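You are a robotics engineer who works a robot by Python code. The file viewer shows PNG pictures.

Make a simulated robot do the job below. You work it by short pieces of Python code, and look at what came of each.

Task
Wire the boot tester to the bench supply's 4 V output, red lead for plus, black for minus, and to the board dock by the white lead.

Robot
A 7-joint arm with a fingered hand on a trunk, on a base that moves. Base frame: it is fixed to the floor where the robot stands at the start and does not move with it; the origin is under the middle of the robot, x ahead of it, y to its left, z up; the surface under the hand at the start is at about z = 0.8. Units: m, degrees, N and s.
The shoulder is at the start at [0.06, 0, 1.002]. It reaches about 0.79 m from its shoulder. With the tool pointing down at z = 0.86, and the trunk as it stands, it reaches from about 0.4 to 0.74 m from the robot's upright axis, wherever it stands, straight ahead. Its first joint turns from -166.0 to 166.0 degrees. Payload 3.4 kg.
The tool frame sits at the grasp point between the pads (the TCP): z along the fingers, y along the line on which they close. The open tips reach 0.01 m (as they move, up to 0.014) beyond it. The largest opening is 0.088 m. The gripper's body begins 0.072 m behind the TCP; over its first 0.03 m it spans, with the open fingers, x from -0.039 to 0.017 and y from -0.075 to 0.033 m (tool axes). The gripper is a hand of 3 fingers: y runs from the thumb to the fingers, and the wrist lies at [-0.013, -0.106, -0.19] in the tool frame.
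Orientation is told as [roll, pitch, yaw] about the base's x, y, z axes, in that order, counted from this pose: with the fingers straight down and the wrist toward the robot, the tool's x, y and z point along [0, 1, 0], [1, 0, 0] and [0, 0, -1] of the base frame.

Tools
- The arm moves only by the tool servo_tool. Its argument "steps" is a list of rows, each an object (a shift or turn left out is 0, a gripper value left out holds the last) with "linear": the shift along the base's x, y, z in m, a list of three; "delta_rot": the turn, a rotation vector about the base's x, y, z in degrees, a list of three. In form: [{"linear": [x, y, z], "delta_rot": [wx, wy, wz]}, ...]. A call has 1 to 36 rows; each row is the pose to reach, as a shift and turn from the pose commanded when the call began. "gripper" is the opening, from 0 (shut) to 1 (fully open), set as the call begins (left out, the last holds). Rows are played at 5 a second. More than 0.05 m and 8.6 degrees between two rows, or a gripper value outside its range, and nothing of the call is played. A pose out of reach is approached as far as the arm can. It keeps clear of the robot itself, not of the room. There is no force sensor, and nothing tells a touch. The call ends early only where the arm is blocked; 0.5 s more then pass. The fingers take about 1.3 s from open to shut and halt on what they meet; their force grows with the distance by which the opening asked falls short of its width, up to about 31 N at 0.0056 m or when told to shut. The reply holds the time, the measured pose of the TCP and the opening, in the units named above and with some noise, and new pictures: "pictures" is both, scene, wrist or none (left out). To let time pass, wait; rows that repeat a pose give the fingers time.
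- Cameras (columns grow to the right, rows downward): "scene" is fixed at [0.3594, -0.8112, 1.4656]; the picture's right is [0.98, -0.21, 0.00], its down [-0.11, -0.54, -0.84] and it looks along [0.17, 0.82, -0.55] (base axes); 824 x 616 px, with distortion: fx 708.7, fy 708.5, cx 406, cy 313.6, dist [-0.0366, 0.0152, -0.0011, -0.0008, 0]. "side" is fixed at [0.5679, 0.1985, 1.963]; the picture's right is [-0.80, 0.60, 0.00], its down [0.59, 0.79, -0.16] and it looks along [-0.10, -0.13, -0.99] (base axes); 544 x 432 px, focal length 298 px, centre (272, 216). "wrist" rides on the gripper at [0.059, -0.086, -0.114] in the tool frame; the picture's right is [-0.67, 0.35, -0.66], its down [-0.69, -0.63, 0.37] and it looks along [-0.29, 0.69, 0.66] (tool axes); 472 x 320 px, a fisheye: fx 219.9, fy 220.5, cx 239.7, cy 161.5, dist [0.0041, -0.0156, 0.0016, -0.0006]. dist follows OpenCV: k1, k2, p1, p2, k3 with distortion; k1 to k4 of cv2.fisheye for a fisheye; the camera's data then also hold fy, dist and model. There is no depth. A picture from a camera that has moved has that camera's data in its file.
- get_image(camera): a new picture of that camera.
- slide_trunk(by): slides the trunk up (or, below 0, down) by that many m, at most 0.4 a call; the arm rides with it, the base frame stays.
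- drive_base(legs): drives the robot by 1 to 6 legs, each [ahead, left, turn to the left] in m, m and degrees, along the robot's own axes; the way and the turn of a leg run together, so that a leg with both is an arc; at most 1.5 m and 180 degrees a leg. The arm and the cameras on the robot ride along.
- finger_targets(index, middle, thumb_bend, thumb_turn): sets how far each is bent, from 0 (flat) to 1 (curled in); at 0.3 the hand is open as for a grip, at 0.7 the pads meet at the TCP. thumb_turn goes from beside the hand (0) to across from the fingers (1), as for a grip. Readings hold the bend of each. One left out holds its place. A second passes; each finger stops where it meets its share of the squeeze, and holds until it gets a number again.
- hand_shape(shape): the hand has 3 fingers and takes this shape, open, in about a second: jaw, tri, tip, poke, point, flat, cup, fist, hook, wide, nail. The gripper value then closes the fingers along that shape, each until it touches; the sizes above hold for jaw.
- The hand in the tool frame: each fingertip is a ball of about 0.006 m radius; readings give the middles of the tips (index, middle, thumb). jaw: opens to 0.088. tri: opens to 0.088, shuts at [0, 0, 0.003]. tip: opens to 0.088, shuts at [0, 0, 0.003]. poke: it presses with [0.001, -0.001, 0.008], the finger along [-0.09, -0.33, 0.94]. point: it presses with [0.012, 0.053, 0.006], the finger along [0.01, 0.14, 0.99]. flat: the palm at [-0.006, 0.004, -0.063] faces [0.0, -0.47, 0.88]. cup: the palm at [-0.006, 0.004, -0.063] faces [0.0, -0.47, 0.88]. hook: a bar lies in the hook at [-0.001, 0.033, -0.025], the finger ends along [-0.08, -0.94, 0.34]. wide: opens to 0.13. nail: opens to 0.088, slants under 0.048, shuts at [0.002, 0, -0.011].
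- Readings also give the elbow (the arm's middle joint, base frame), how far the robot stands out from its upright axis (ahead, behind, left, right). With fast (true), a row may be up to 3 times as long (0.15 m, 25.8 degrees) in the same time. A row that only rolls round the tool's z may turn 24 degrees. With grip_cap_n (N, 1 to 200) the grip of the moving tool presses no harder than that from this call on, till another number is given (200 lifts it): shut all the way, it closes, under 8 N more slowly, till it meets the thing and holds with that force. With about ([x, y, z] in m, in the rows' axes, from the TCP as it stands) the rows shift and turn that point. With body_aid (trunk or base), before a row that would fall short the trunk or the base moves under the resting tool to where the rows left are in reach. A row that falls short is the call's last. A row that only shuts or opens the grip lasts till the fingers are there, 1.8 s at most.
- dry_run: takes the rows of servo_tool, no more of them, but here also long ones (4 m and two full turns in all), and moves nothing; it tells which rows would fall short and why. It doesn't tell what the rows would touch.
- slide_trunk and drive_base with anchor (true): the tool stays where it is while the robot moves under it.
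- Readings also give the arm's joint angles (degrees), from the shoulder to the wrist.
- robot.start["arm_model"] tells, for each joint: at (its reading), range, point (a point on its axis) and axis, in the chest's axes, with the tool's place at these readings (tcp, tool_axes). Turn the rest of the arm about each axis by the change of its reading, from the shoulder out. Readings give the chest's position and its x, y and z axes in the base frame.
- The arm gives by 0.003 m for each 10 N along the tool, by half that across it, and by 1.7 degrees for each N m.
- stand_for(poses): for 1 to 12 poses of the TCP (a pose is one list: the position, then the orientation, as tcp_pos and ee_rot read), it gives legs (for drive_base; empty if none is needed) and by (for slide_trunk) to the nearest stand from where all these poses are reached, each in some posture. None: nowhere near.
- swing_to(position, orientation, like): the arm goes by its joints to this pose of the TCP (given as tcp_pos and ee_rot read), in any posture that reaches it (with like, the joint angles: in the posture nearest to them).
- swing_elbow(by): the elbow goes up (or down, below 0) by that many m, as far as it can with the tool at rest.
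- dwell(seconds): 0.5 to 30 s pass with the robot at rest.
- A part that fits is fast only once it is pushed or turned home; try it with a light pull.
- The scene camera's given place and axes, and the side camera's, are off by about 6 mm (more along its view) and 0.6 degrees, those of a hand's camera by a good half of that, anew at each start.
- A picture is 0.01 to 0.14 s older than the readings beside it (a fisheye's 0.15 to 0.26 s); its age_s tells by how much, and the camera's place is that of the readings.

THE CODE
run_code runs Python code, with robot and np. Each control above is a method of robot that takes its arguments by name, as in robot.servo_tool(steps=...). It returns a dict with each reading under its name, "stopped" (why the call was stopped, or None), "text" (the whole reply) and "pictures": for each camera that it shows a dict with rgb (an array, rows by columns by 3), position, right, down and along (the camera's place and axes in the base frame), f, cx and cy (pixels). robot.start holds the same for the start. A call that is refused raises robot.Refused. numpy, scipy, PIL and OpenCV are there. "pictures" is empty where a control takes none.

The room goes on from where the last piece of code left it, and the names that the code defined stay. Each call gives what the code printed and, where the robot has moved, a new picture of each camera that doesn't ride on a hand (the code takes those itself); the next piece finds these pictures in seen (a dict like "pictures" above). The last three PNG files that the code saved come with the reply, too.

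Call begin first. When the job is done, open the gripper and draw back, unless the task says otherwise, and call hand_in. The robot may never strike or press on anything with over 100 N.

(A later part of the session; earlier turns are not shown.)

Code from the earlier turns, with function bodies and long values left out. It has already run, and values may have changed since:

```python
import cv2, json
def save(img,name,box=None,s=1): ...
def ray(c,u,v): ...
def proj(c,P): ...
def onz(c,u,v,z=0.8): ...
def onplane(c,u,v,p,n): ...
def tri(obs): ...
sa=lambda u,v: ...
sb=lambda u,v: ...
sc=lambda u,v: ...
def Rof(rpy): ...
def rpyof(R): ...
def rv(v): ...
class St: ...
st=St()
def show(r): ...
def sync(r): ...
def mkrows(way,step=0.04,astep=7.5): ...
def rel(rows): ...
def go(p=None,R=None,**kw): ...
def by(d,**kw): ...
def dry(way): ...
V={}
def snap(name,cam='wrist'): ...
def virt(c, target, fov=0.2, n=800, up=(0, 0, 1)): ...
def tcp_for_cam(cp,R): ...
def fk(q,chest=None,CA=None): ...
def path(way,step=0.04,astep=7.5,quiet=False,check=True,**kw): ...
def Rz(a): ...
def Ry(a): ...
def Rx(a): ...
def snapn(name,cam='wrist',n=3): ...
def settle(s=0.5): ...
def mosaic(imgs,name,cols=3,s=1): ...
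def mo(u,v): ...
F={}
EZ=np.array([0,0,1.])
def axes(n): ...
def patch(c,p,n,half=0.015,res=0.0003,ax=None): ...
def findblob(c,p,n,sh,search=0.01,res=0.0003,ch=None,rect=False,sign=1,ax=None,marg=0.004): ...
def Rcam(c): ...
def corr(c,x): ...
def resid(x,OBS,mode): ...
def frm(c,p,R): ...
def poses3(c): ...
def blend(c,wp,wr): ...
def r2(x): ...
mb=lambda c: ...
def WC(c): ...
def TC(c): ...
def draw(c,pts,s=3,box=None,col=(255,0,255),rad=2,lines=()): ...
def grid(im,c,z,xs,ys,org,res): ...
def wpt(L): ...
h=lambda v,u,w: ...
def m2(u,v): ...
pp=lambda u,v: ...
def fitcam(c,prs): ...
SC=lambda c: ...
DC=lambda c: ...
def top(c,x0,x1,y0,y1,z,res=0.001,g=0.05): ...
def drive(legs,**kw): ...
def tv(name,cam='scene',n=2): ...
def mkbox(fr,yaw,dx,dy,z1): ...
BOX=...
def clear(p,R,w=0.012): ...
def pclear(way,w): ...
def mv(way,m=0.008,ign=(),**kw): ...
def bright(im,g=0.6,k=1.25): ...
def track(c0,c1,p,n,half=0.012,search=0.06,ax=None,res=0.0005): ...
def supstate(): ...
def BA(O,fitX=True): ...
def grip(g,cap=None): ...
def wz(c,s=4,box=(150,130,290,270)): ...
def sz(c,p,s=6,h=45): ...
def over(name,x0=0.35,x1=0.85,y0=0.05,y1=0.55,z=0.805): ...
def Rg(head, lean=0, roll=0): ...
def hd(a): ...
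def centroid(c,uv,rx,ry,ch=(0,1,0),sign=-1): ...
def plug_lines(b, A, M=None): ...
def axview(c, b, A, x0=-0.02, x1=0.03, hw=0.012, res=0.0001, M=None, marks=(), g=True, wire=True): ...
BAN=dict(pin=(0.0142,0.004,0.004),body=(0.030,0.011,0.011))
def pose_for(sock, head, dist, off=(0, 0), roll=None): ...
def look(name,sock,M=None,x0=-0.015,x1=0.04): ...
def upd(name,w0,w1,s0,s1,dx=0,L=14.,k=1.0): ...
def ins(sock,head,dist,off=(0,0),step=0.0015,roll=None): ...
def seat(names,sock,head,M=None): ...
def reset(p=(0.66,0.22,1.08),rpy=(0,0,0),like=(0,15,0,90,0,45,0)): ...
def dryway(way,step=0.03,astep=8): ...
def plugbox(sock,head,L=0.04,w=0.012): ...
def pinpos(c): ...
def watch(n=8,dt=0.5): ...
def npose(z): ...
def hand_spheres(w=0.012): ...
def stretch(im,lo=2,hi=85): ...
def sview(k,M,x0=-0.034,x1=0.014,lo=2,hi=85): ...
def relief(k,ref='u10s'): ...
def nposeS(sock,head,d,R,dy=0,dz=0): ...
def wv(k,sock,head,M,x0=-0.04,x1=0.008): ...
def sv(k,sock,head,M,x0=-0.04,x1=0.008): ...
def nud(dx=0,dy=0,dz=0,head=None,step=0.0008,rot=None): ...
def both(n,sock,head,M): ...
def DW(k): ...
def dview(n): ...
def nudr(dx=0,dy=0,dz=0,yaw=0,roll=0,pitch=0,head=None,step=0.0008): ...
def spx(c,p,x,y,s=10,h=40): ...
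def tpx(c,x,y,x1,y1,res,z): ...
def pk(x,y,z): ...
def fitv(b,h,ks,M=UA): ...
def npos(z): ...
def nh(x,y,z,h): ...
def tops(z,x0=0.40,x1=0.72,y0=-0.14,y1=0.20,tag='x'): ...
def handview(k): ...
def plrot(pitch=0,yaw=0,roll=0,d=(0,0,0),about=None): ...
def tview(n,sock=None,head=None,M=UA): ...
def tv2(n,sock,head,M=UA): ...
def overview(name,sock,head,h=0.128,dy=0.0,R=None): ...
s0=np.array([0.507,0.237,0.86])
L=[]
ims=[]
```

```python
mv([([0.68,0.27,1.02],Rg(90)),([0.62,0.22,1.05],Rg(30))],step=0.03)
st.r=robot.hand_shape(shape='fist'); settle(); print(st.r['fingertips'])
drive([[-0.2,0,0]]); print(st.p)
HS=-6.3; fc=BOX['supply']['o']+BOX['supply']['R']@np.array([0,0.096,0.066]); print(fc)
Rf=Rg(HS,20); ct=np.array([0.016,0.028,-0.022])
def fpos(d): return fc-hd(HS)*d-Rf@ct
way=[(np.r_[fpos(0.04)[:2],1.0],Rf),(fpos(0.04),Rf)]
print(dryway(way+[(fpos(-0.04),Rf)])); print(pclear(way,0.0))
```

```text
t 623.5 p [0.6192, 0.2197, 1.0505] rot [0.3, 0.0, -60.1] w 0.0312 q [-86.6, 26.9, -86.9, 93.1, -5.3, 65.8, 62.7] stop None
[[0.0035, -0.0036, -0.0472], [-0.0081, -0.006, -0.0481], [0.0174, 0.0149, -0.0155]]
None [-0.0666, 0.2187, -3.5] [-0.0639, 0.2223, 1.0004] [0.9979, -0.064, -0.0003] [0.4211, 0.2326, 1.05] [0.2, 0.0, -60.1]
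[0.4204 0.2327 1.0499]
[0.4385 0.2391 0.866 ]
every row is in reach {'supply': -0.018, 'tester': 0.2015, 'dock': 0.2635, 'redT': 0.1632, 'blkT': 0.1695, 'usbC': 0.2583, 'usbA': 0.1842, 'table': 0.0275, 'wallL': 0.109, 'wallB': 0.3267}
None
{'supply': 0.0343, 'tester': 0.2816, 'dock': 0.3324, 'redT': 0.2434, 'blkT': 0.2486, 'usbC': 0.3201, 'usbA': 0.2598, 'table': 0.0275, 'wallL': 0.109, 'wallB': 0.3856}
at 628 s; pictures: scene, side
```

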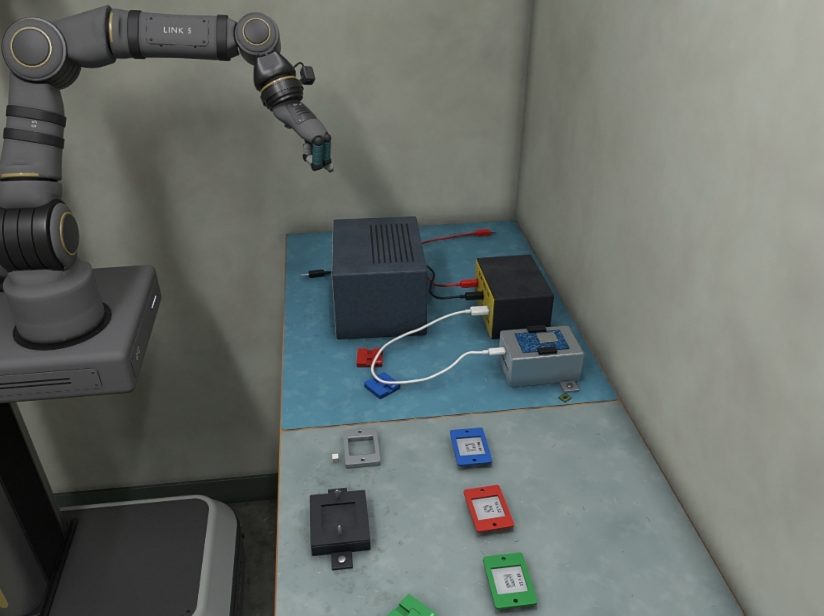

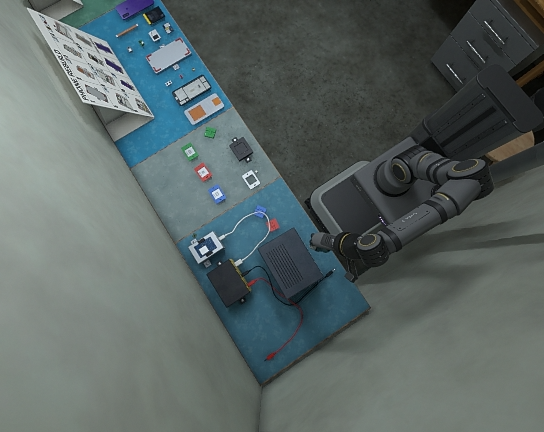

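```python
ct=np.array([0.0174,0.0149,-0.0155])+Rf.T@hd(HS)*0.006
mv([(np.r_[fpos(0.04)[:2],1.02],Rf),(fpos(0.03),Rf)],step=0.02); settle(); print(st.r['elbow'])
snapn('p1','wrist',3)
go(fpos(0.004),Rf,step=0.005,quiet=True)
for d in [-0.003,-0.008,-0.014]:
    go(fpos(d),Rf,step=0.0015,quiet=True); settle(); print(d,((np.array(st.r['tcp_pos'])-st.p)*1000).round(1),st.r['fingertips']); supstate()
snapn('p2','wrist',3); save(np.hstack([V['p1']['rgb'],V['p2']['rgb']]),'a.png',None,1.5)
```

```text
t 631.3 p [0.3936, 0.2588, 0.8456] rot [19.8, 0.1, -96.4] w 0.0001 q [-88.7, 56.4, -75.1, 114.5, 17.0, 47.5, 111.0] stop None
[0.0471, 0.4369, 1.1377]
-0.003 [-1.5  0.2 -0.7] [[0.0035, -0.0036, -0.0472], [-0.0081, -0.006, -0.0481], [0.0157, 0.0149, -0.0167]]
FR (array([-0.0713,  0.0057,  0.    ]), 0.9900643825531006) FL (array([-0.0655,  0.0028, -0.    ]), 0.952831506729126) BR (array([-0.0721,  0.0003, -0.    ]), 0.9552071690559387)
-0.008 [-4.   1.3 -0.5] [[0.0035, -0.0036, -0.0472], [-0.0081, -0.006, -0.0481], [0.0153, 0.0151, -0.0164]]
FR (array([-0.0713,  0.0057,  0.    ]), 0.9890685081481934) FL (array([-0.0659,  0.0034, -0.    ]), 0.954077959060669) BR (array([-0.0716,  0.0002, -0.    ]), 0.9544509649276733)
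-0.014 [-7.8  0.9 -0.3] [[0.0035, -0.0036, -0.0472], [-0.0081, -0.006, -0.0481], [0.0147, 0.0163, -0.0172]]
FR (array([-0.0674,  0.004 , -0.    ]), 0.9928077459335327) FL (array([-0.0645,  0.0018, -0.    ]), 0.9547960758209229) BR (array([-0.0686,  0.001 , -0.    ]), 0.9696618914604187)
at 639 s; pictures: scene, side, a.png
```

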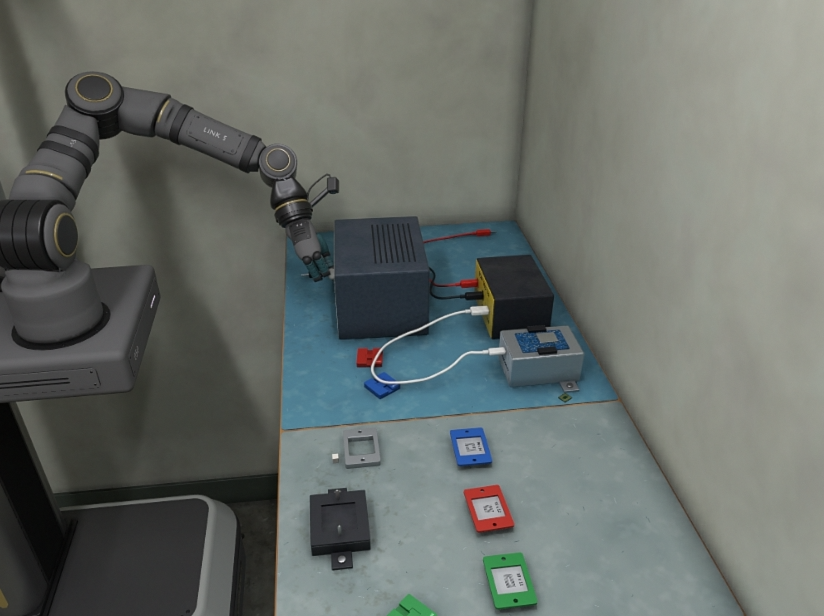

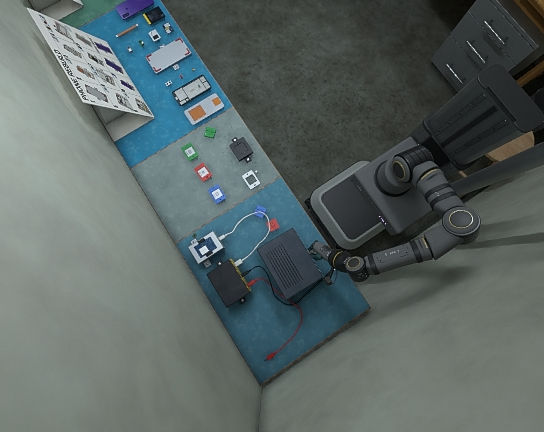

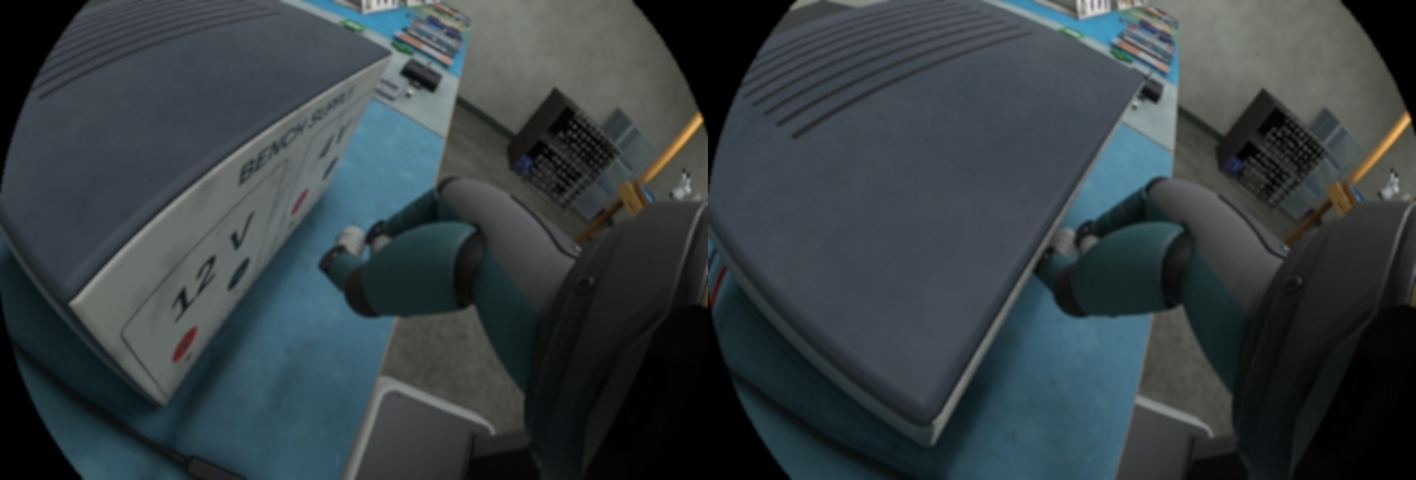

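```python
for d in [-0.024,-0.034,-0.043]:
    go(fpos(d),Rf,step=0.0015,quiet=True); settle(); print(d,((np.array(st.r['tcp_pos'])-st.p)*1000).round(1),st.r['elbow']); supstate()
```

```text
-0.024 [-6.6  0.  -0.1] [0.0934, 0.4307, 1.1218]
FR (array([-0.057 ,  0.0023, -0.    ]), 0.9901369214057922) FL (array([-0.0546, -0.0004, -0.    ]), 0.9606918096542358) BR (array([-0.0576,  0.0003, -0.    ]), 0.9681075811386108)
-0.034 [-9.9  0.4 -0.2] [0.0982, 0.4276, 1.1182]
FR (array([-0.05  ,  0.0018, -0.    ]), 0.987525224685669) FL (array([-0.0471,  0.0001, -0.    ]), 0.9654960036277771) BR (array([-0.0502, -0.0012, -0.    ]), 0.9620005488395691)
-0.043 [-9.3 -1.2  1.1] [0.1063, 0.4264, 1.1187]
FR (array([-0.0396,  0.0001, -0.    ]), 0.9926804900169373) FL (array([-0.0371, -0.0005, -0.    ]), 0.9489647746086121) BR (array([-0.0401, -0.0008, -0.    ]), 0.9892599582672119)
at 646 s; pictures: scene, side
```

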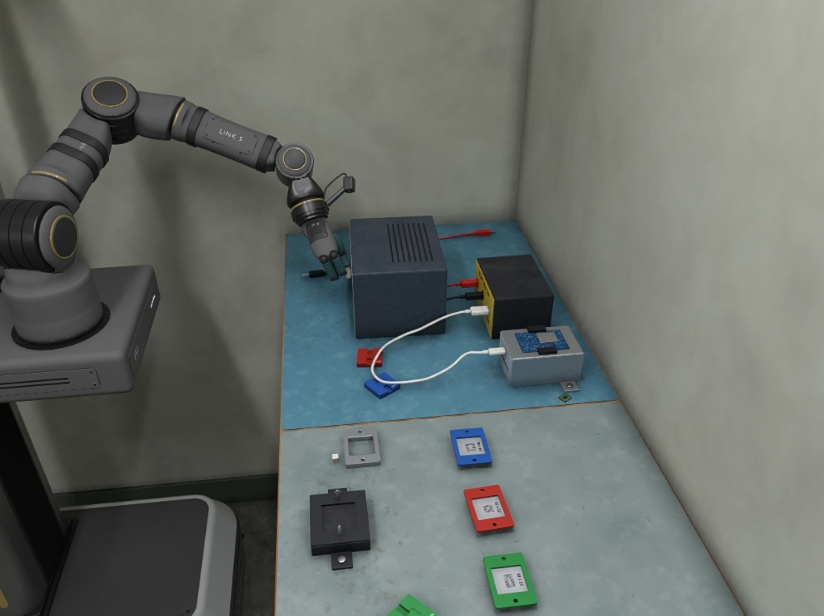

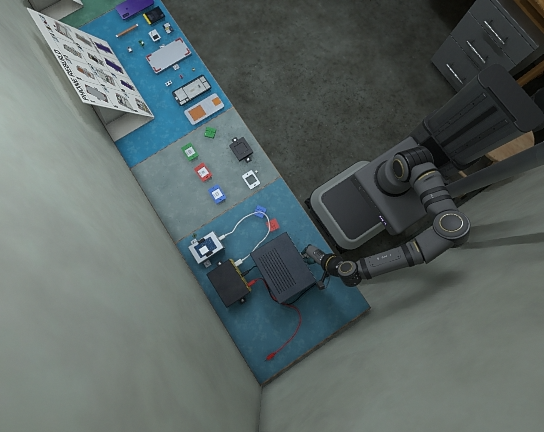

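```python
go(fpos(-0.02),Rf,step=0.004,quiet=True); go(fpos(0.02),Rf,step=0.01,quiet=True); settle(); supstate()
BOX['supply']['o']=np.array([0.499-0.0396,0.138+0.0001,0.8]); HS=-5.5; BOX['supply']['R']=Rz(HS)
mv([(st.p+[-0.01,0,0.06],Rf),([0.40,0.20,0.90],Rg(20,15)),([0.40,0.16,0.87],Rg(50,15))],step=0.02); settle(); print(st.r['elbow'])
snapn('j1','wrist',5)
mv([([0.39,0.17,0.84],Rg(20,25))],step=0.02); settle(); print(st.r['elbow']); snapn('j2','wrist',5)
mv([([0.41,0.13,0.84],Rg(75,20))],step=0.02); settle(); print(st.r['elbow']); snapn('j3','wrist',5)
j0=np.array([0.4637,0.1845,0.8423])
mosaic([np.ascontiguousarray(bright(patch(WC(k),j0,None,(0.045,0.022),0.00015,ax=(-Rz(HS)[:,1],-EZ)))) for k in ['j1','j2','j3']],'a.png',2)
for k in ['j1','j2','j3']: print(k,Rz(HS).T@(np.array(WC(k)['position'])-j0))
```

```text
FR (array([-0.0396,  0.0001, -0.    ]), 0.9922378659248352) FL (array([-0.0371, -0.0005, -0.    ]), 0.9846183657646179) BR (array([-0.0401, -0.0008, -0.    ]), 0.9892568588256836)
t 652.2 p [0.3991, 0.1604, 0.8709] rot [15.2, -0.1, -39.9] w 0.0001 q [-58.7, 9.7, -64.3, 133.7, -11.1, 3.5, 49.9] stop None
[0.055, 0.245, 1.2532]
t 654.3 p [0.3911, 0.1696, 0.8398] rot [25.3, -0.1, -70.1] w 0.0001 q [-79.7, 35.4, -75.8, 137.8, 13.7, 2.4, 77.8] stop None
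[0.0674, 0.363, 1.2086]
t 656.9 p [0.4104, 0.1285, 0.8397] rot [20.0, -0.1, -14.9] w 0.0001 q [-2.0, 18.2, -24.6, 126.2, -88.3, -28.1, 96.7] stop None
[0.105, 0.2003, 1.2395]
j1 [-0.1212  0.0384  0.158 ]
j2 [-0.1095  0.0584  0.1298]
j3 [-0.1335 -0.0339  0.1293]
at 657 s; pictures: scene, side, a.png
```

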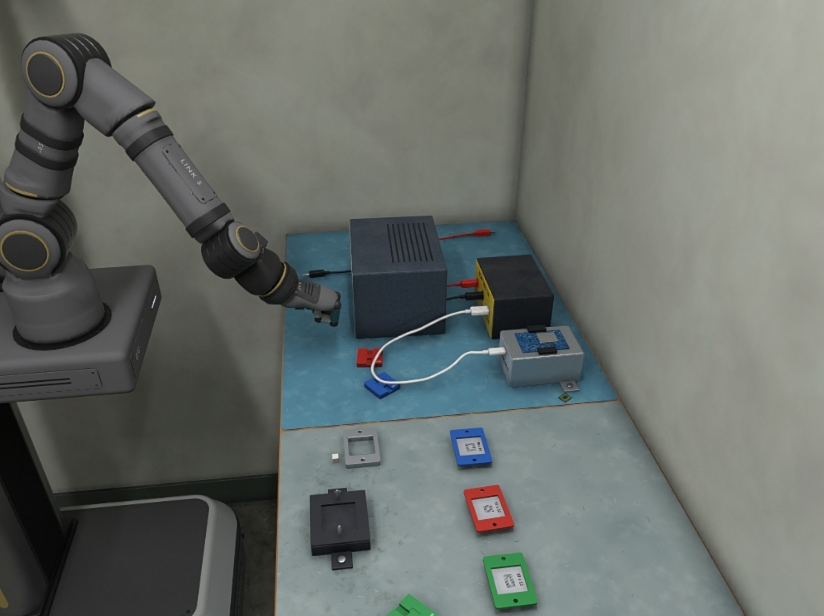

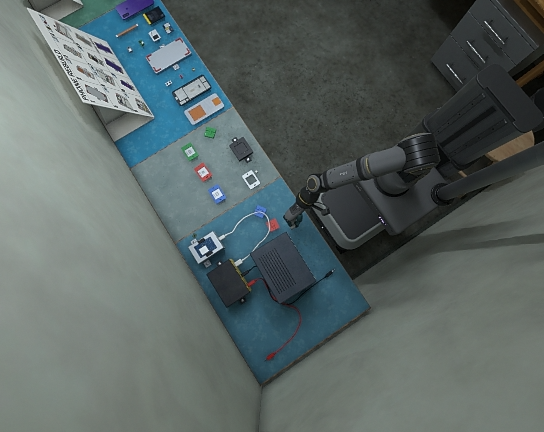

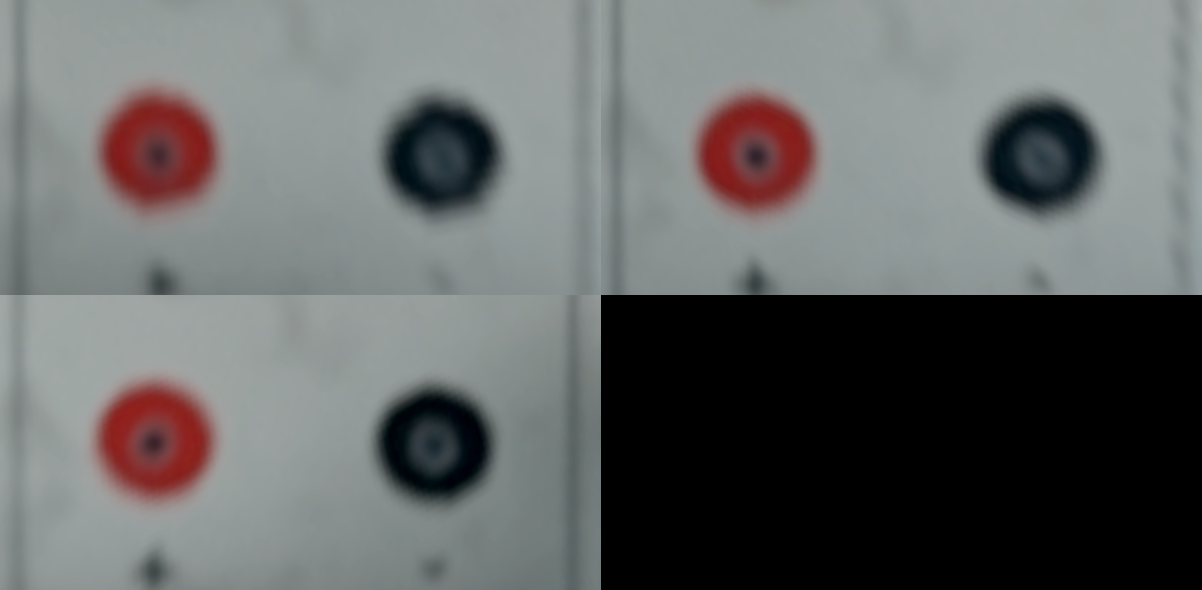

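```python
JR=np.array([0.4659,0.2052,0.8424]); JK=np.array([0.4616,0.1635,0.8423]); axS=(-Rz(HS)[:,1],-EZ)
def jack(k,J): 
    uv,sc,P=findblob(WC(k),J,None,(0.0088,0.0088),0.005,0.0002,ax=axS); return uv,sc,(Rz(HS).T@(P-J)*1000).round(2)
for J in (JR,JK):
    obs=[]
    for k in ['j1','j2','j3']:
        uv,sc,d=jack(k,J); print(k,round(sc,2),d); obs.append((WC(k),*uv))
    print(tri(obs))
mv([([0.40,0.16,0.92],Rg(70,15)),([0.44,0.22,1.05],Rg(80,0))],step=0.02)
st.r=robot.hand_shape(shape='tri'); grip(0.35)
drive([[0.2,0,0]]); print(st.p)
```

```text
j1 0.99 [ 0.    0.46 -1.03]
j2 0.99 [-0.    0.96 -1.29]
j3 0.99 [ 0.    1.06 -0.11]
(array([0.4653, 0.2062, 0.8424]), [array([-0.4, -0.1]), array([ 0.3, -0.6]), array([-0.2,  0.4])])
j1 0.99 [ 0.   -0.05 -1.32]
j2 0.99 [-0.    0.28 -1.28]
j3 0.98 [-0.    0.86 -0.43]
(array([0.4607, 0.1643, 0.8424]), [array([-0.3, -0.2]), array([ 0.2, -0.3]), array([-0.1,  0.3])])
t 661.8 p [0.4403, 0.2185, 1.0502] rot [0.0, 0.0, -10.1] w 0.0001 q [-76.3, 53.1, -111.4, 102.0, -111.9, -67.3, 147.7] stop None
w 0.0311 [[0.0074, 0.0211, 0.0031], [-0.0071, 0.0217, 0.0023], [-0.0006, -0.0218, 0.0018]] [0.56, 0.56, 0.55, 1.0] dp [-0.1 -1.3  0.2]
None [0.135, 0.2071, -3.8] [0.1347, 0.2091, 1.0001] [0.9979, -0.064, 0.0002] [0.6394, 0.2065, 1.0495] [0.0, 0.0, -10.1]
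[0.6391 0.2066 1.0496]
at 668 s; pictures: scene, side
```

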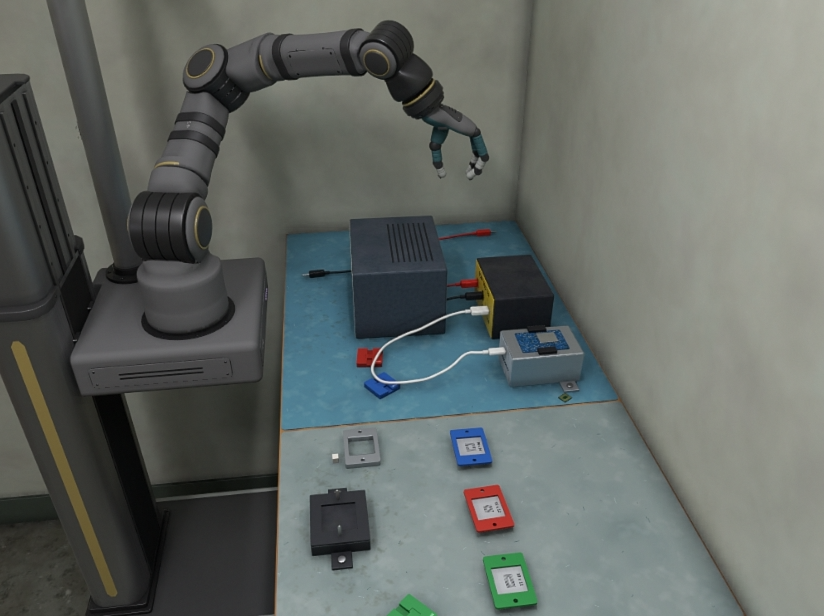

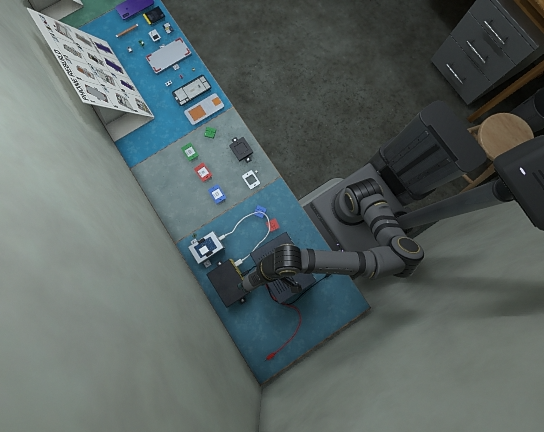

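```python
JR=np.array([0.4653,0.2061,0.8424]); JK=np.array([0.4608,0.1642,0.8424])
mv([([0.63,0.21,1.10],Rg(85))],step=0.03)
reset((0.63,0.21,1.10),(0,0,0))
pR=np.array([0.774,0.459,0.8055])
for h,l in [(179,-15),(179,-10),(170,-10),(165,-8)]:
    R=Rg(h,l); way=[(np.array([0.72,0.36,1.0]),Rg(140,l)),(pR+[0,0,0.08],R),(pR+[0,0,0.004],R)]
    print(h,l); dryway(way)
```

```text
t 669.5 p [0.6314, 0.2097, 1.0996] rot [0.0, -0.1, -5.2] w 0.0311 q [-75.8, 48.7, -115.5, 95.1, -114.9, -74.2, 146.0] stop None
t 676.1 p [0.6308, 0.2096, 1.1004] rot [0.0, -0.1, 0.2] w 0.0312 q [1.0, -3.3, 3.1, 94.6, 1.6, 51.7, -2.2] stop None
elbow [0.2137, 0.2021, 1.2631]
179 -15
every row is in reach {'supply': 0.0452, 'tester': 0.1181, 'dock': 0.2771, 'redT': 0.1426, 'blkT': 0.1818, 'usbC': 0.3075, 'usbA': 0.2247, 'table': -0.0015, 'wallL': 0.0117, 'wallB': 0.0595}
179 -10
would fall short: row 13, 14 (row 13: the arm is stretched; short by 0.008 m and 2.0 degrees; another posture of the arm reaches the last pose; with body_aid the robot looks for a place from which the rows are in reach) {'supply': 0.0528, 'tester': 0.1199, 'dock': 0.277, 'redT': 0.1462, 'blkT': 0.1847, 'usbC': 0.3075, 'usbA': 0.2273, 'table': -0.001, 'wallL': 0.0116, 'wallB': 0.0453}
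170 -10
every row is in reach {'supply': 0.0517, 'tester': 0.127, 'dock': 0.277, 'redT': 0.158, 'blkT': 0.1947, 'usbC': 0.3075, 'usbA': 0.2314, 'table': -0.001, 'wallL': 0.0102, 'wallB': 0.0572}
165 -8
every row is in reach {'supply': 0.0559, 'tester': 0.1287, 'dock': 0.277, 'redT': 0.1653, 'blkT': 0.1961, 'usbC': 0.3075, 'usbA': 0.2329, 'table': -0.0008, 'wallL': 0.0095, 'wallB': 0.0573}
at 677 s; pictures: scene, side
```

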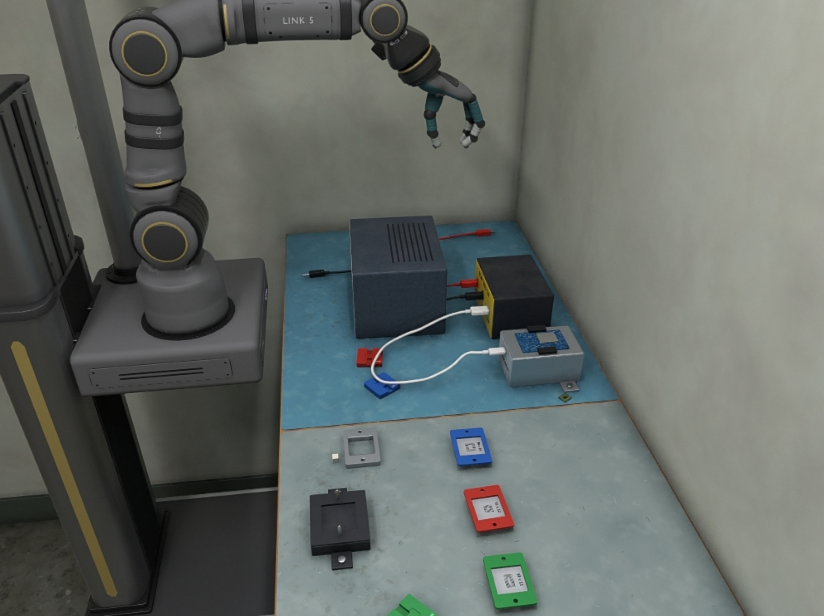

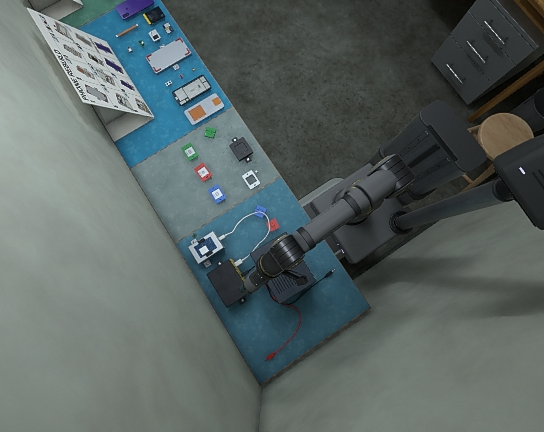

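```python
Rr=Rg(175,-13)
mv([(np.array([0.70,0.33,1.0]),Rg(140,-10)),(pR+[-0.005,-0.03,0.09],Rr),(pR+[0,-0.01,0.05],Rr)],step=0.025); settle(); print(st.r['elbow'])
snapn('r1','wrist',5); snapn('r1s','scene',6)
bR=np.array([0.790,0.4585,0.8055]); hR=-1.
mosaic(fitv(bR,hR,['l2','r1','r1s'],BAN),'a.png',2,1.2)
save(np.hstack([bright(top(WC('l2'),0.70,0.88,0.40,0.60,0.80,res=0.0003,g=0.02)),bright(top(WC('r1'),0.70,0.88,0.40,0.60,0.80,res=0.0003,g=0.02))]),'b.png')
```

```text
t 680.8 p [0.7745, 0.4475, 0.8556] rot [-12.9, 0.3, 84.9] w 0.0312 q [-11.7, 64.8, 18.1, 40.0, 18.3, 54.5, -84.5] stop None
[0.441, 0.2478, 1.0837]
at 681 s; pictures: scene, side, a.png, b.png
```

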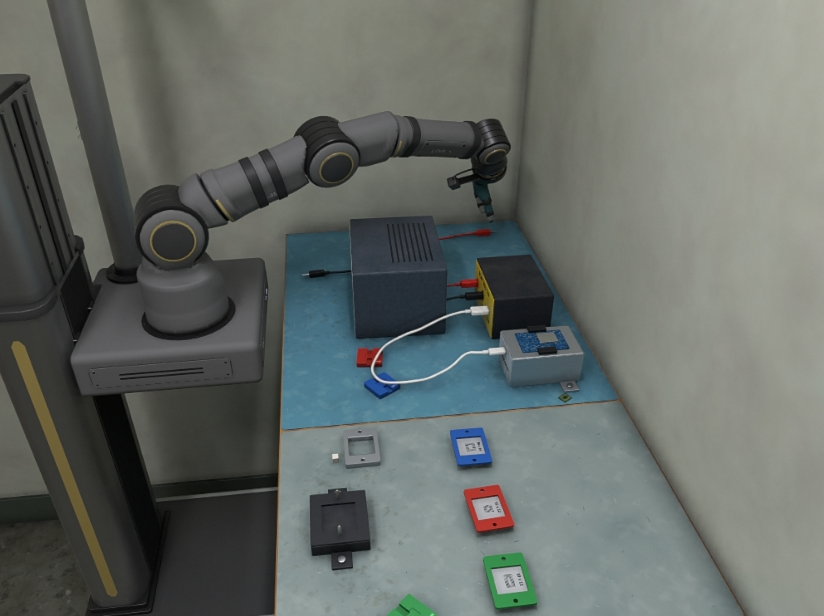

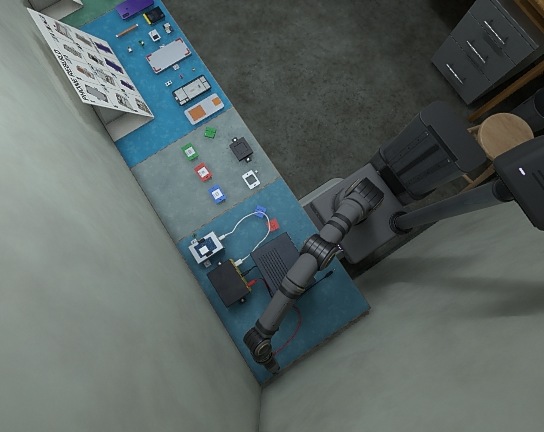

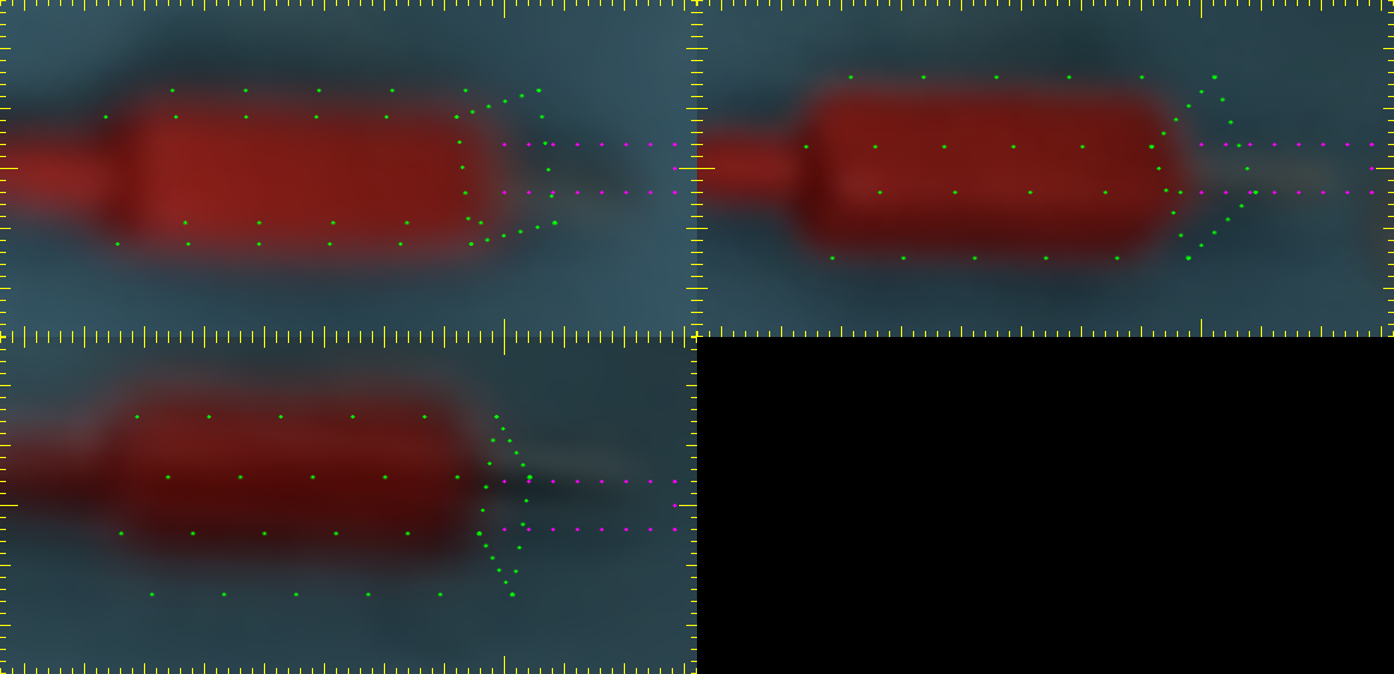

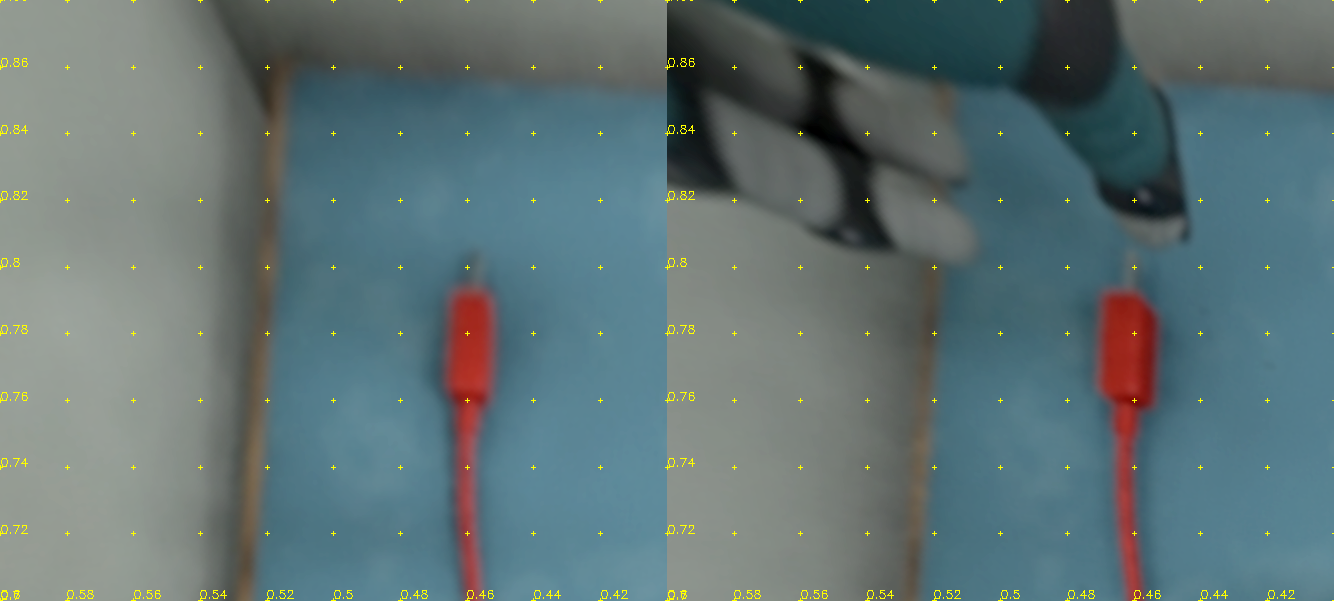

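```python
Rr=Rg(176,-13); pR=np.array([0.7735,0.4582,0.8104])
go(pR+[0,0,0.02],Rr,step=0.008,quiet=True); go(pR,Rr,step=0.004); settle(); print(np.array(st.r['tcp_pos'])-st.p)
grip(0,8)
go(pR+[-0.005,-0.003,0.015],Rr,step=0.004); settle(); print(st.r['gripper_width'],st.r['fingertips'])
snapn('r2','wrist',4); save(wz(V['r2'],5,(140,110,310,270)),'a.png')
```

```text
t 684.0 p [0.774, 0.4575, 0.8128] rot [-13.1, 0.0, 85.8] w 0.0314 q [-12.3, 69.6, 19.0, 39.5, 18.5, 50.7, -87.4] stop None
[ 0.0004 -0.0005  0.0023]
w 0.0071 [[0.0071, 0.0091, 0.0043], [-0.0078, 0.0086, 0.0029], [0.0006, -0.011, 0.0026]] [0.67, 0.67, 0.66, 1.0] dp [ 0.3 -0.3  0.6]
t 688.4 p [0.7688, 0.4546, 0.826] rot [-13.1, -0.1, 85.7] w 0.0061 q [-11.2, 66.0, 19.4, 43.8, 18.6, 50.2, -87.3] stop None
0.0058 [[0.0066, 0.008, 0.004], [-0.0069, 0.0084, 0.0036], [-0.0017, -0.0112, 0.0031]]
at 689 s; pictures: scene, side, a.png
```

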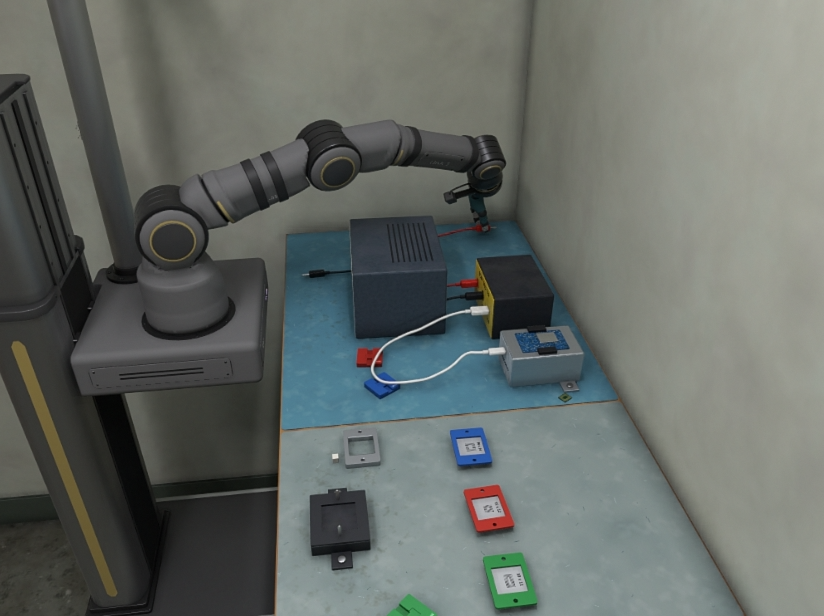

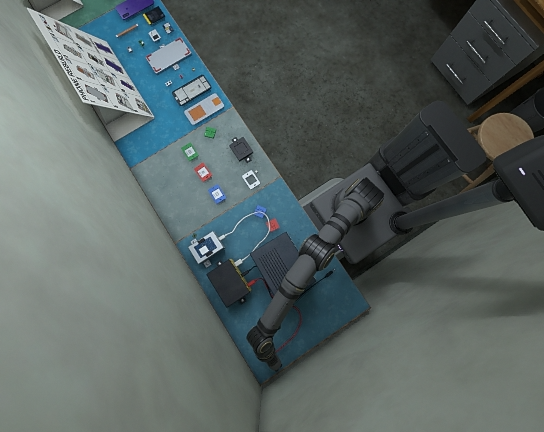

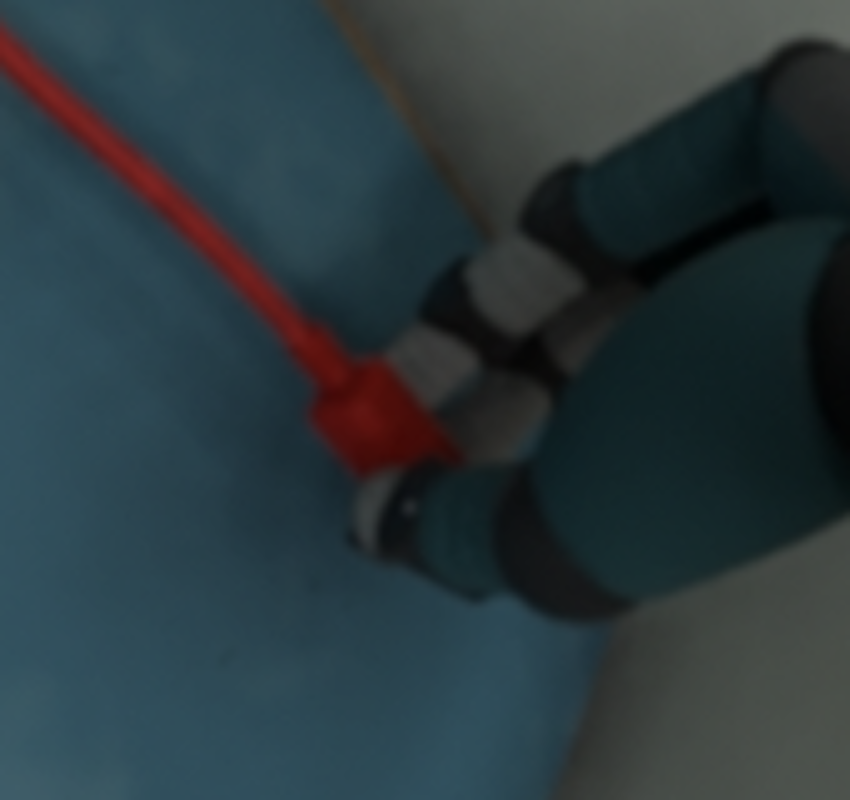

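```python
Rs=Rg(182,-13); pS=np.array([0.732,0.340,0.8112])
way=[(np.array([0.755,0.40,0.826]),Rg(178,-13)),(pS+[0,0,0.012],Rs),(pS,Rs)]
print(pclear(way,0.012))
mv(way,step=0.008,m=0.006,ign=('table',)); settle(); print(st.r['gripper_width'],st.r['elbow'])
grip(0.3)
mv([(pS+[0.005,0.005,0.05],Rs)],step=0.008,m=0.006,ign=('table',)); settle()
snapn('r3','wrist',5); snapn('r3s','scene',6)
save(bright(top(WC('r3'),0.62,0.80,0.26,0.46,0.8055,res=0.0003,g=0.02)),'b.png')
```

```text
{'supply': 0.0048, 'tester': 0.0313, 'dock': 0.1842, 'redT': 0.0514, 'blkT': 0.0745, 'usbC': 0.216, 'usbA': 0.1104, 'table': 0.0004, 'wallL': 0.0251, 'wallB': 0.0647}
Traceback (most recent call last):
  File "code151", line 4, in <module>
    mv(way,step=0.008,m=0.006,ign=('table',)); settle(); print(st.r['gripper_width'],st.r['elbow'])
    ~~^^^^^^^^^^^^^^^^^^^^^^^^^^^^^^^^^^^^^^^
  File "code17", line 34, in mv
    if bad: raise RuntimeError('CLEAR '+str(bad))
            ^^^^^^^^^^^^^^^^^^^^^^^^^^^^^^^^^^^^^
RuntimeError: CLEAR {'supply': 0.0048}
at 689 s; pictures: none, as the robot has not moved
```

```python
Rs=Rg(184,-12); pS=np.array([0.745,0.338,0.8112])
way=[(np.array([0.76,0.40,0.826]),Rg(179,-13)),(pS+[0,0,0.012],Rs),(pS,Rs)]
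print(pclear(way,0.012))
mv(way,step=0.008,m=0.008,ign=('table',)); settle(); print(st.r['gripper_width'],st.r['elbow'])
grip(0.3)
mv([(pS+[0.005,0.005,0.05],Rs)],step=0.008,m=0.008,ign=('table',)); settle()
snapn('r3','wrist',5); snapn('r3s','scene',6)
save(bright(top(WC('r3'),0.62,0.80,0.26,0.46,0.8055,res=0.0003,g=0.02)),'b.png')
```

```text
{'supply': 0.0223, 'tester': 0.0212, 'dock': 0.1808, 'redT': 0.0516, 'blkT': 0.0733, 'usbC': 0.2132, 'usbA': 0.1084, 'table': 0.0005, 'wallL': 0.0251, 'wallB': 0.0634}
t 693.2 p [0.7458, 0.339, 0.8128] rot [-11.8, -0.1, 94.0] w 0.0054 q [6.4, 60.5, 24.6, 58.4, 20.0, 56.1, -107.1] stop None
0.0059 [0.437, 0.1789, 1.0998]
w 0.0268 [[0.0071, 0.0215, 0.0045], [-0.0073, 0.0187, 0.0032], [-0.0001, -0.0201, 0.0029]] [0.55, 0.58, 0.57, 1.0] dp [-1.   1.9  0.5]
t 698.2 p [0.7491, 0.3417, 0.8602] rot [-11.8, -0.2, 93.9] w 0.0261 q [5.0, 57.4, 24.5, 54.5, 19.3, 61.5, -102.6] stop None
at 699 s; pictures: scene, side, b.png
```

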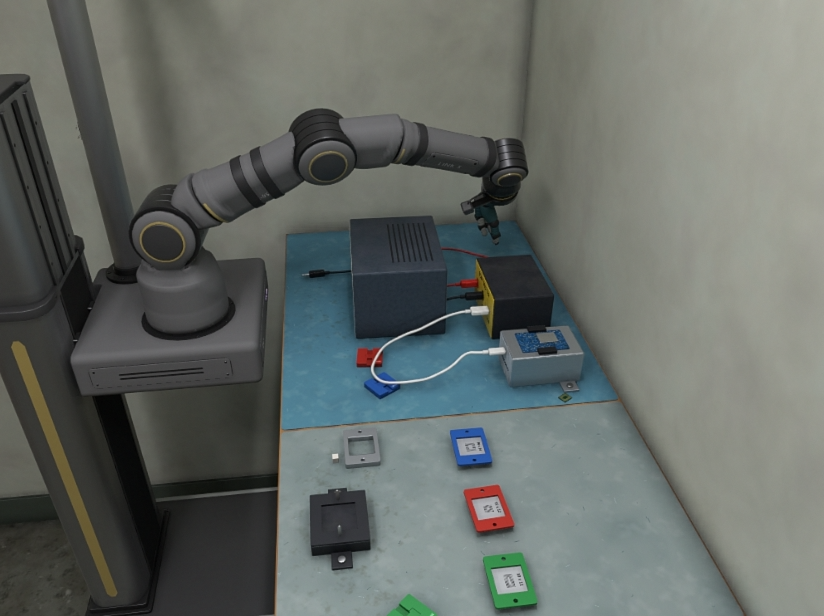

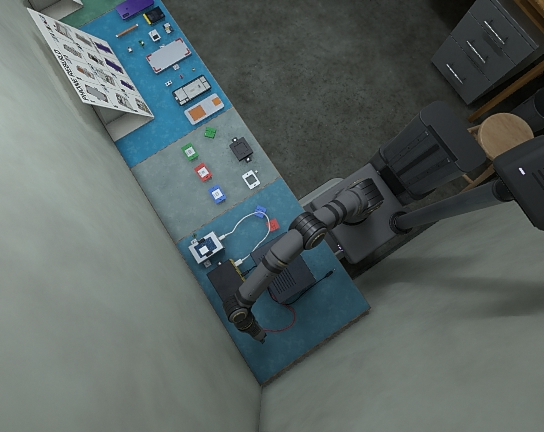

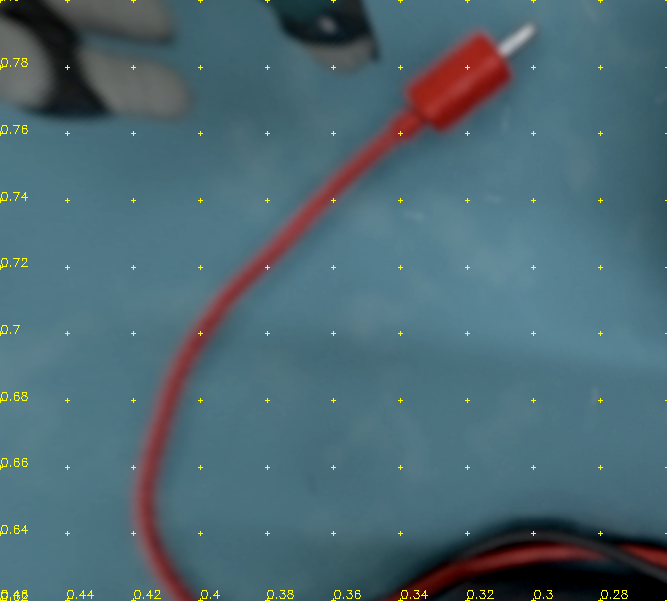

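```python
def handside(k,y=0.02):
    c=SC(k); p,R=V[k]['tp'],V[k]['tR']; im=patch(c,p+R@np.array([0,y,-0.07]),None,(0.06,0.08),0.00025,ax=(R[:,0],R[:,2])); im=np.ascontiguousarray(bright(im))
    for x in np.arange(-0.06,0.061,0.01):
        for z in np.arange(-0.15,0.011,0.01): cv2.drawMarker(im,(int(round((x+0.06)/0.00025)),int(round((z+0.15)/0.00025))),(255,255,0) if abs(x)>1e-6 and abs(z+0.08)>1e-6 else (255,0,0),0,5)
    return im
save(np.hstack([handside('a35s',0.025),handside('a35s',0.0),handside('a35s',-0.03)]),'a.png')
```

```text
at 699 s; pictures: a.png
```

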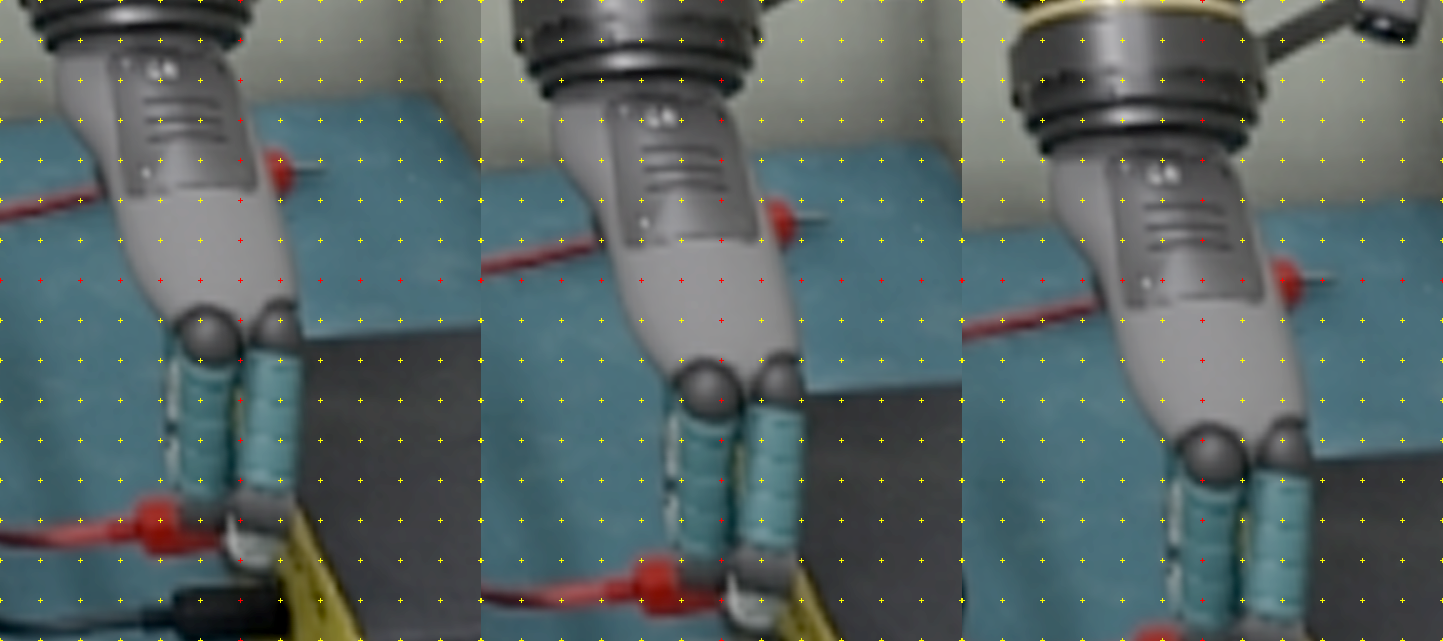

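```python
bR=np.array([0.7848,0.3105,0.8055]); hR=-51.
Rr=Rg(hR+180,-8); pR=bR-hd(hR)*0.0185
mv([(st.p+[0,0,0.02],st.R),(pR+[0,0,0.06],Rr)],step=0.015); settle(); print(st.r['elbow'])
snapn('r4','wrist',5); snapn('r4s','scene',6)
print(clear(pR+[0,0,0.005],Rr,0.03))
mosaic(fitv(bR,hR,['r3','r4'],BAN),'a.png',2,1.2)
```

```text
t 701.4 p [0.7739, 0.3251, 0.866] rot [-8.0, 0.2, 38.9] w 0.0261 q [-8.2, 42.6, 4.6, 75.0, 20.9, 28.6, -50.1] stop None
[0.3963, 0.2217, 1.1686]
{'supply': np.float64(-0.0006454228166426317), 'tester': np.float64(0.04831714794576116), 'dock': np.float64(0.2136566119206359), 'redT': np.float64(0.08735525625603435), 'blkT': np.float64(0.11934066974070234), 'usbC': np.float64(0.24829194122216824), 'usbA': np.float64(0.15758236714931056), 'table': np.float64(0.00019415718801485404), 'wallL': np.float64(0.14422023542103857), 'wallB': np.float64(0.033384734791093204)}
at 702 s; pictures: scene, side, a.png
```

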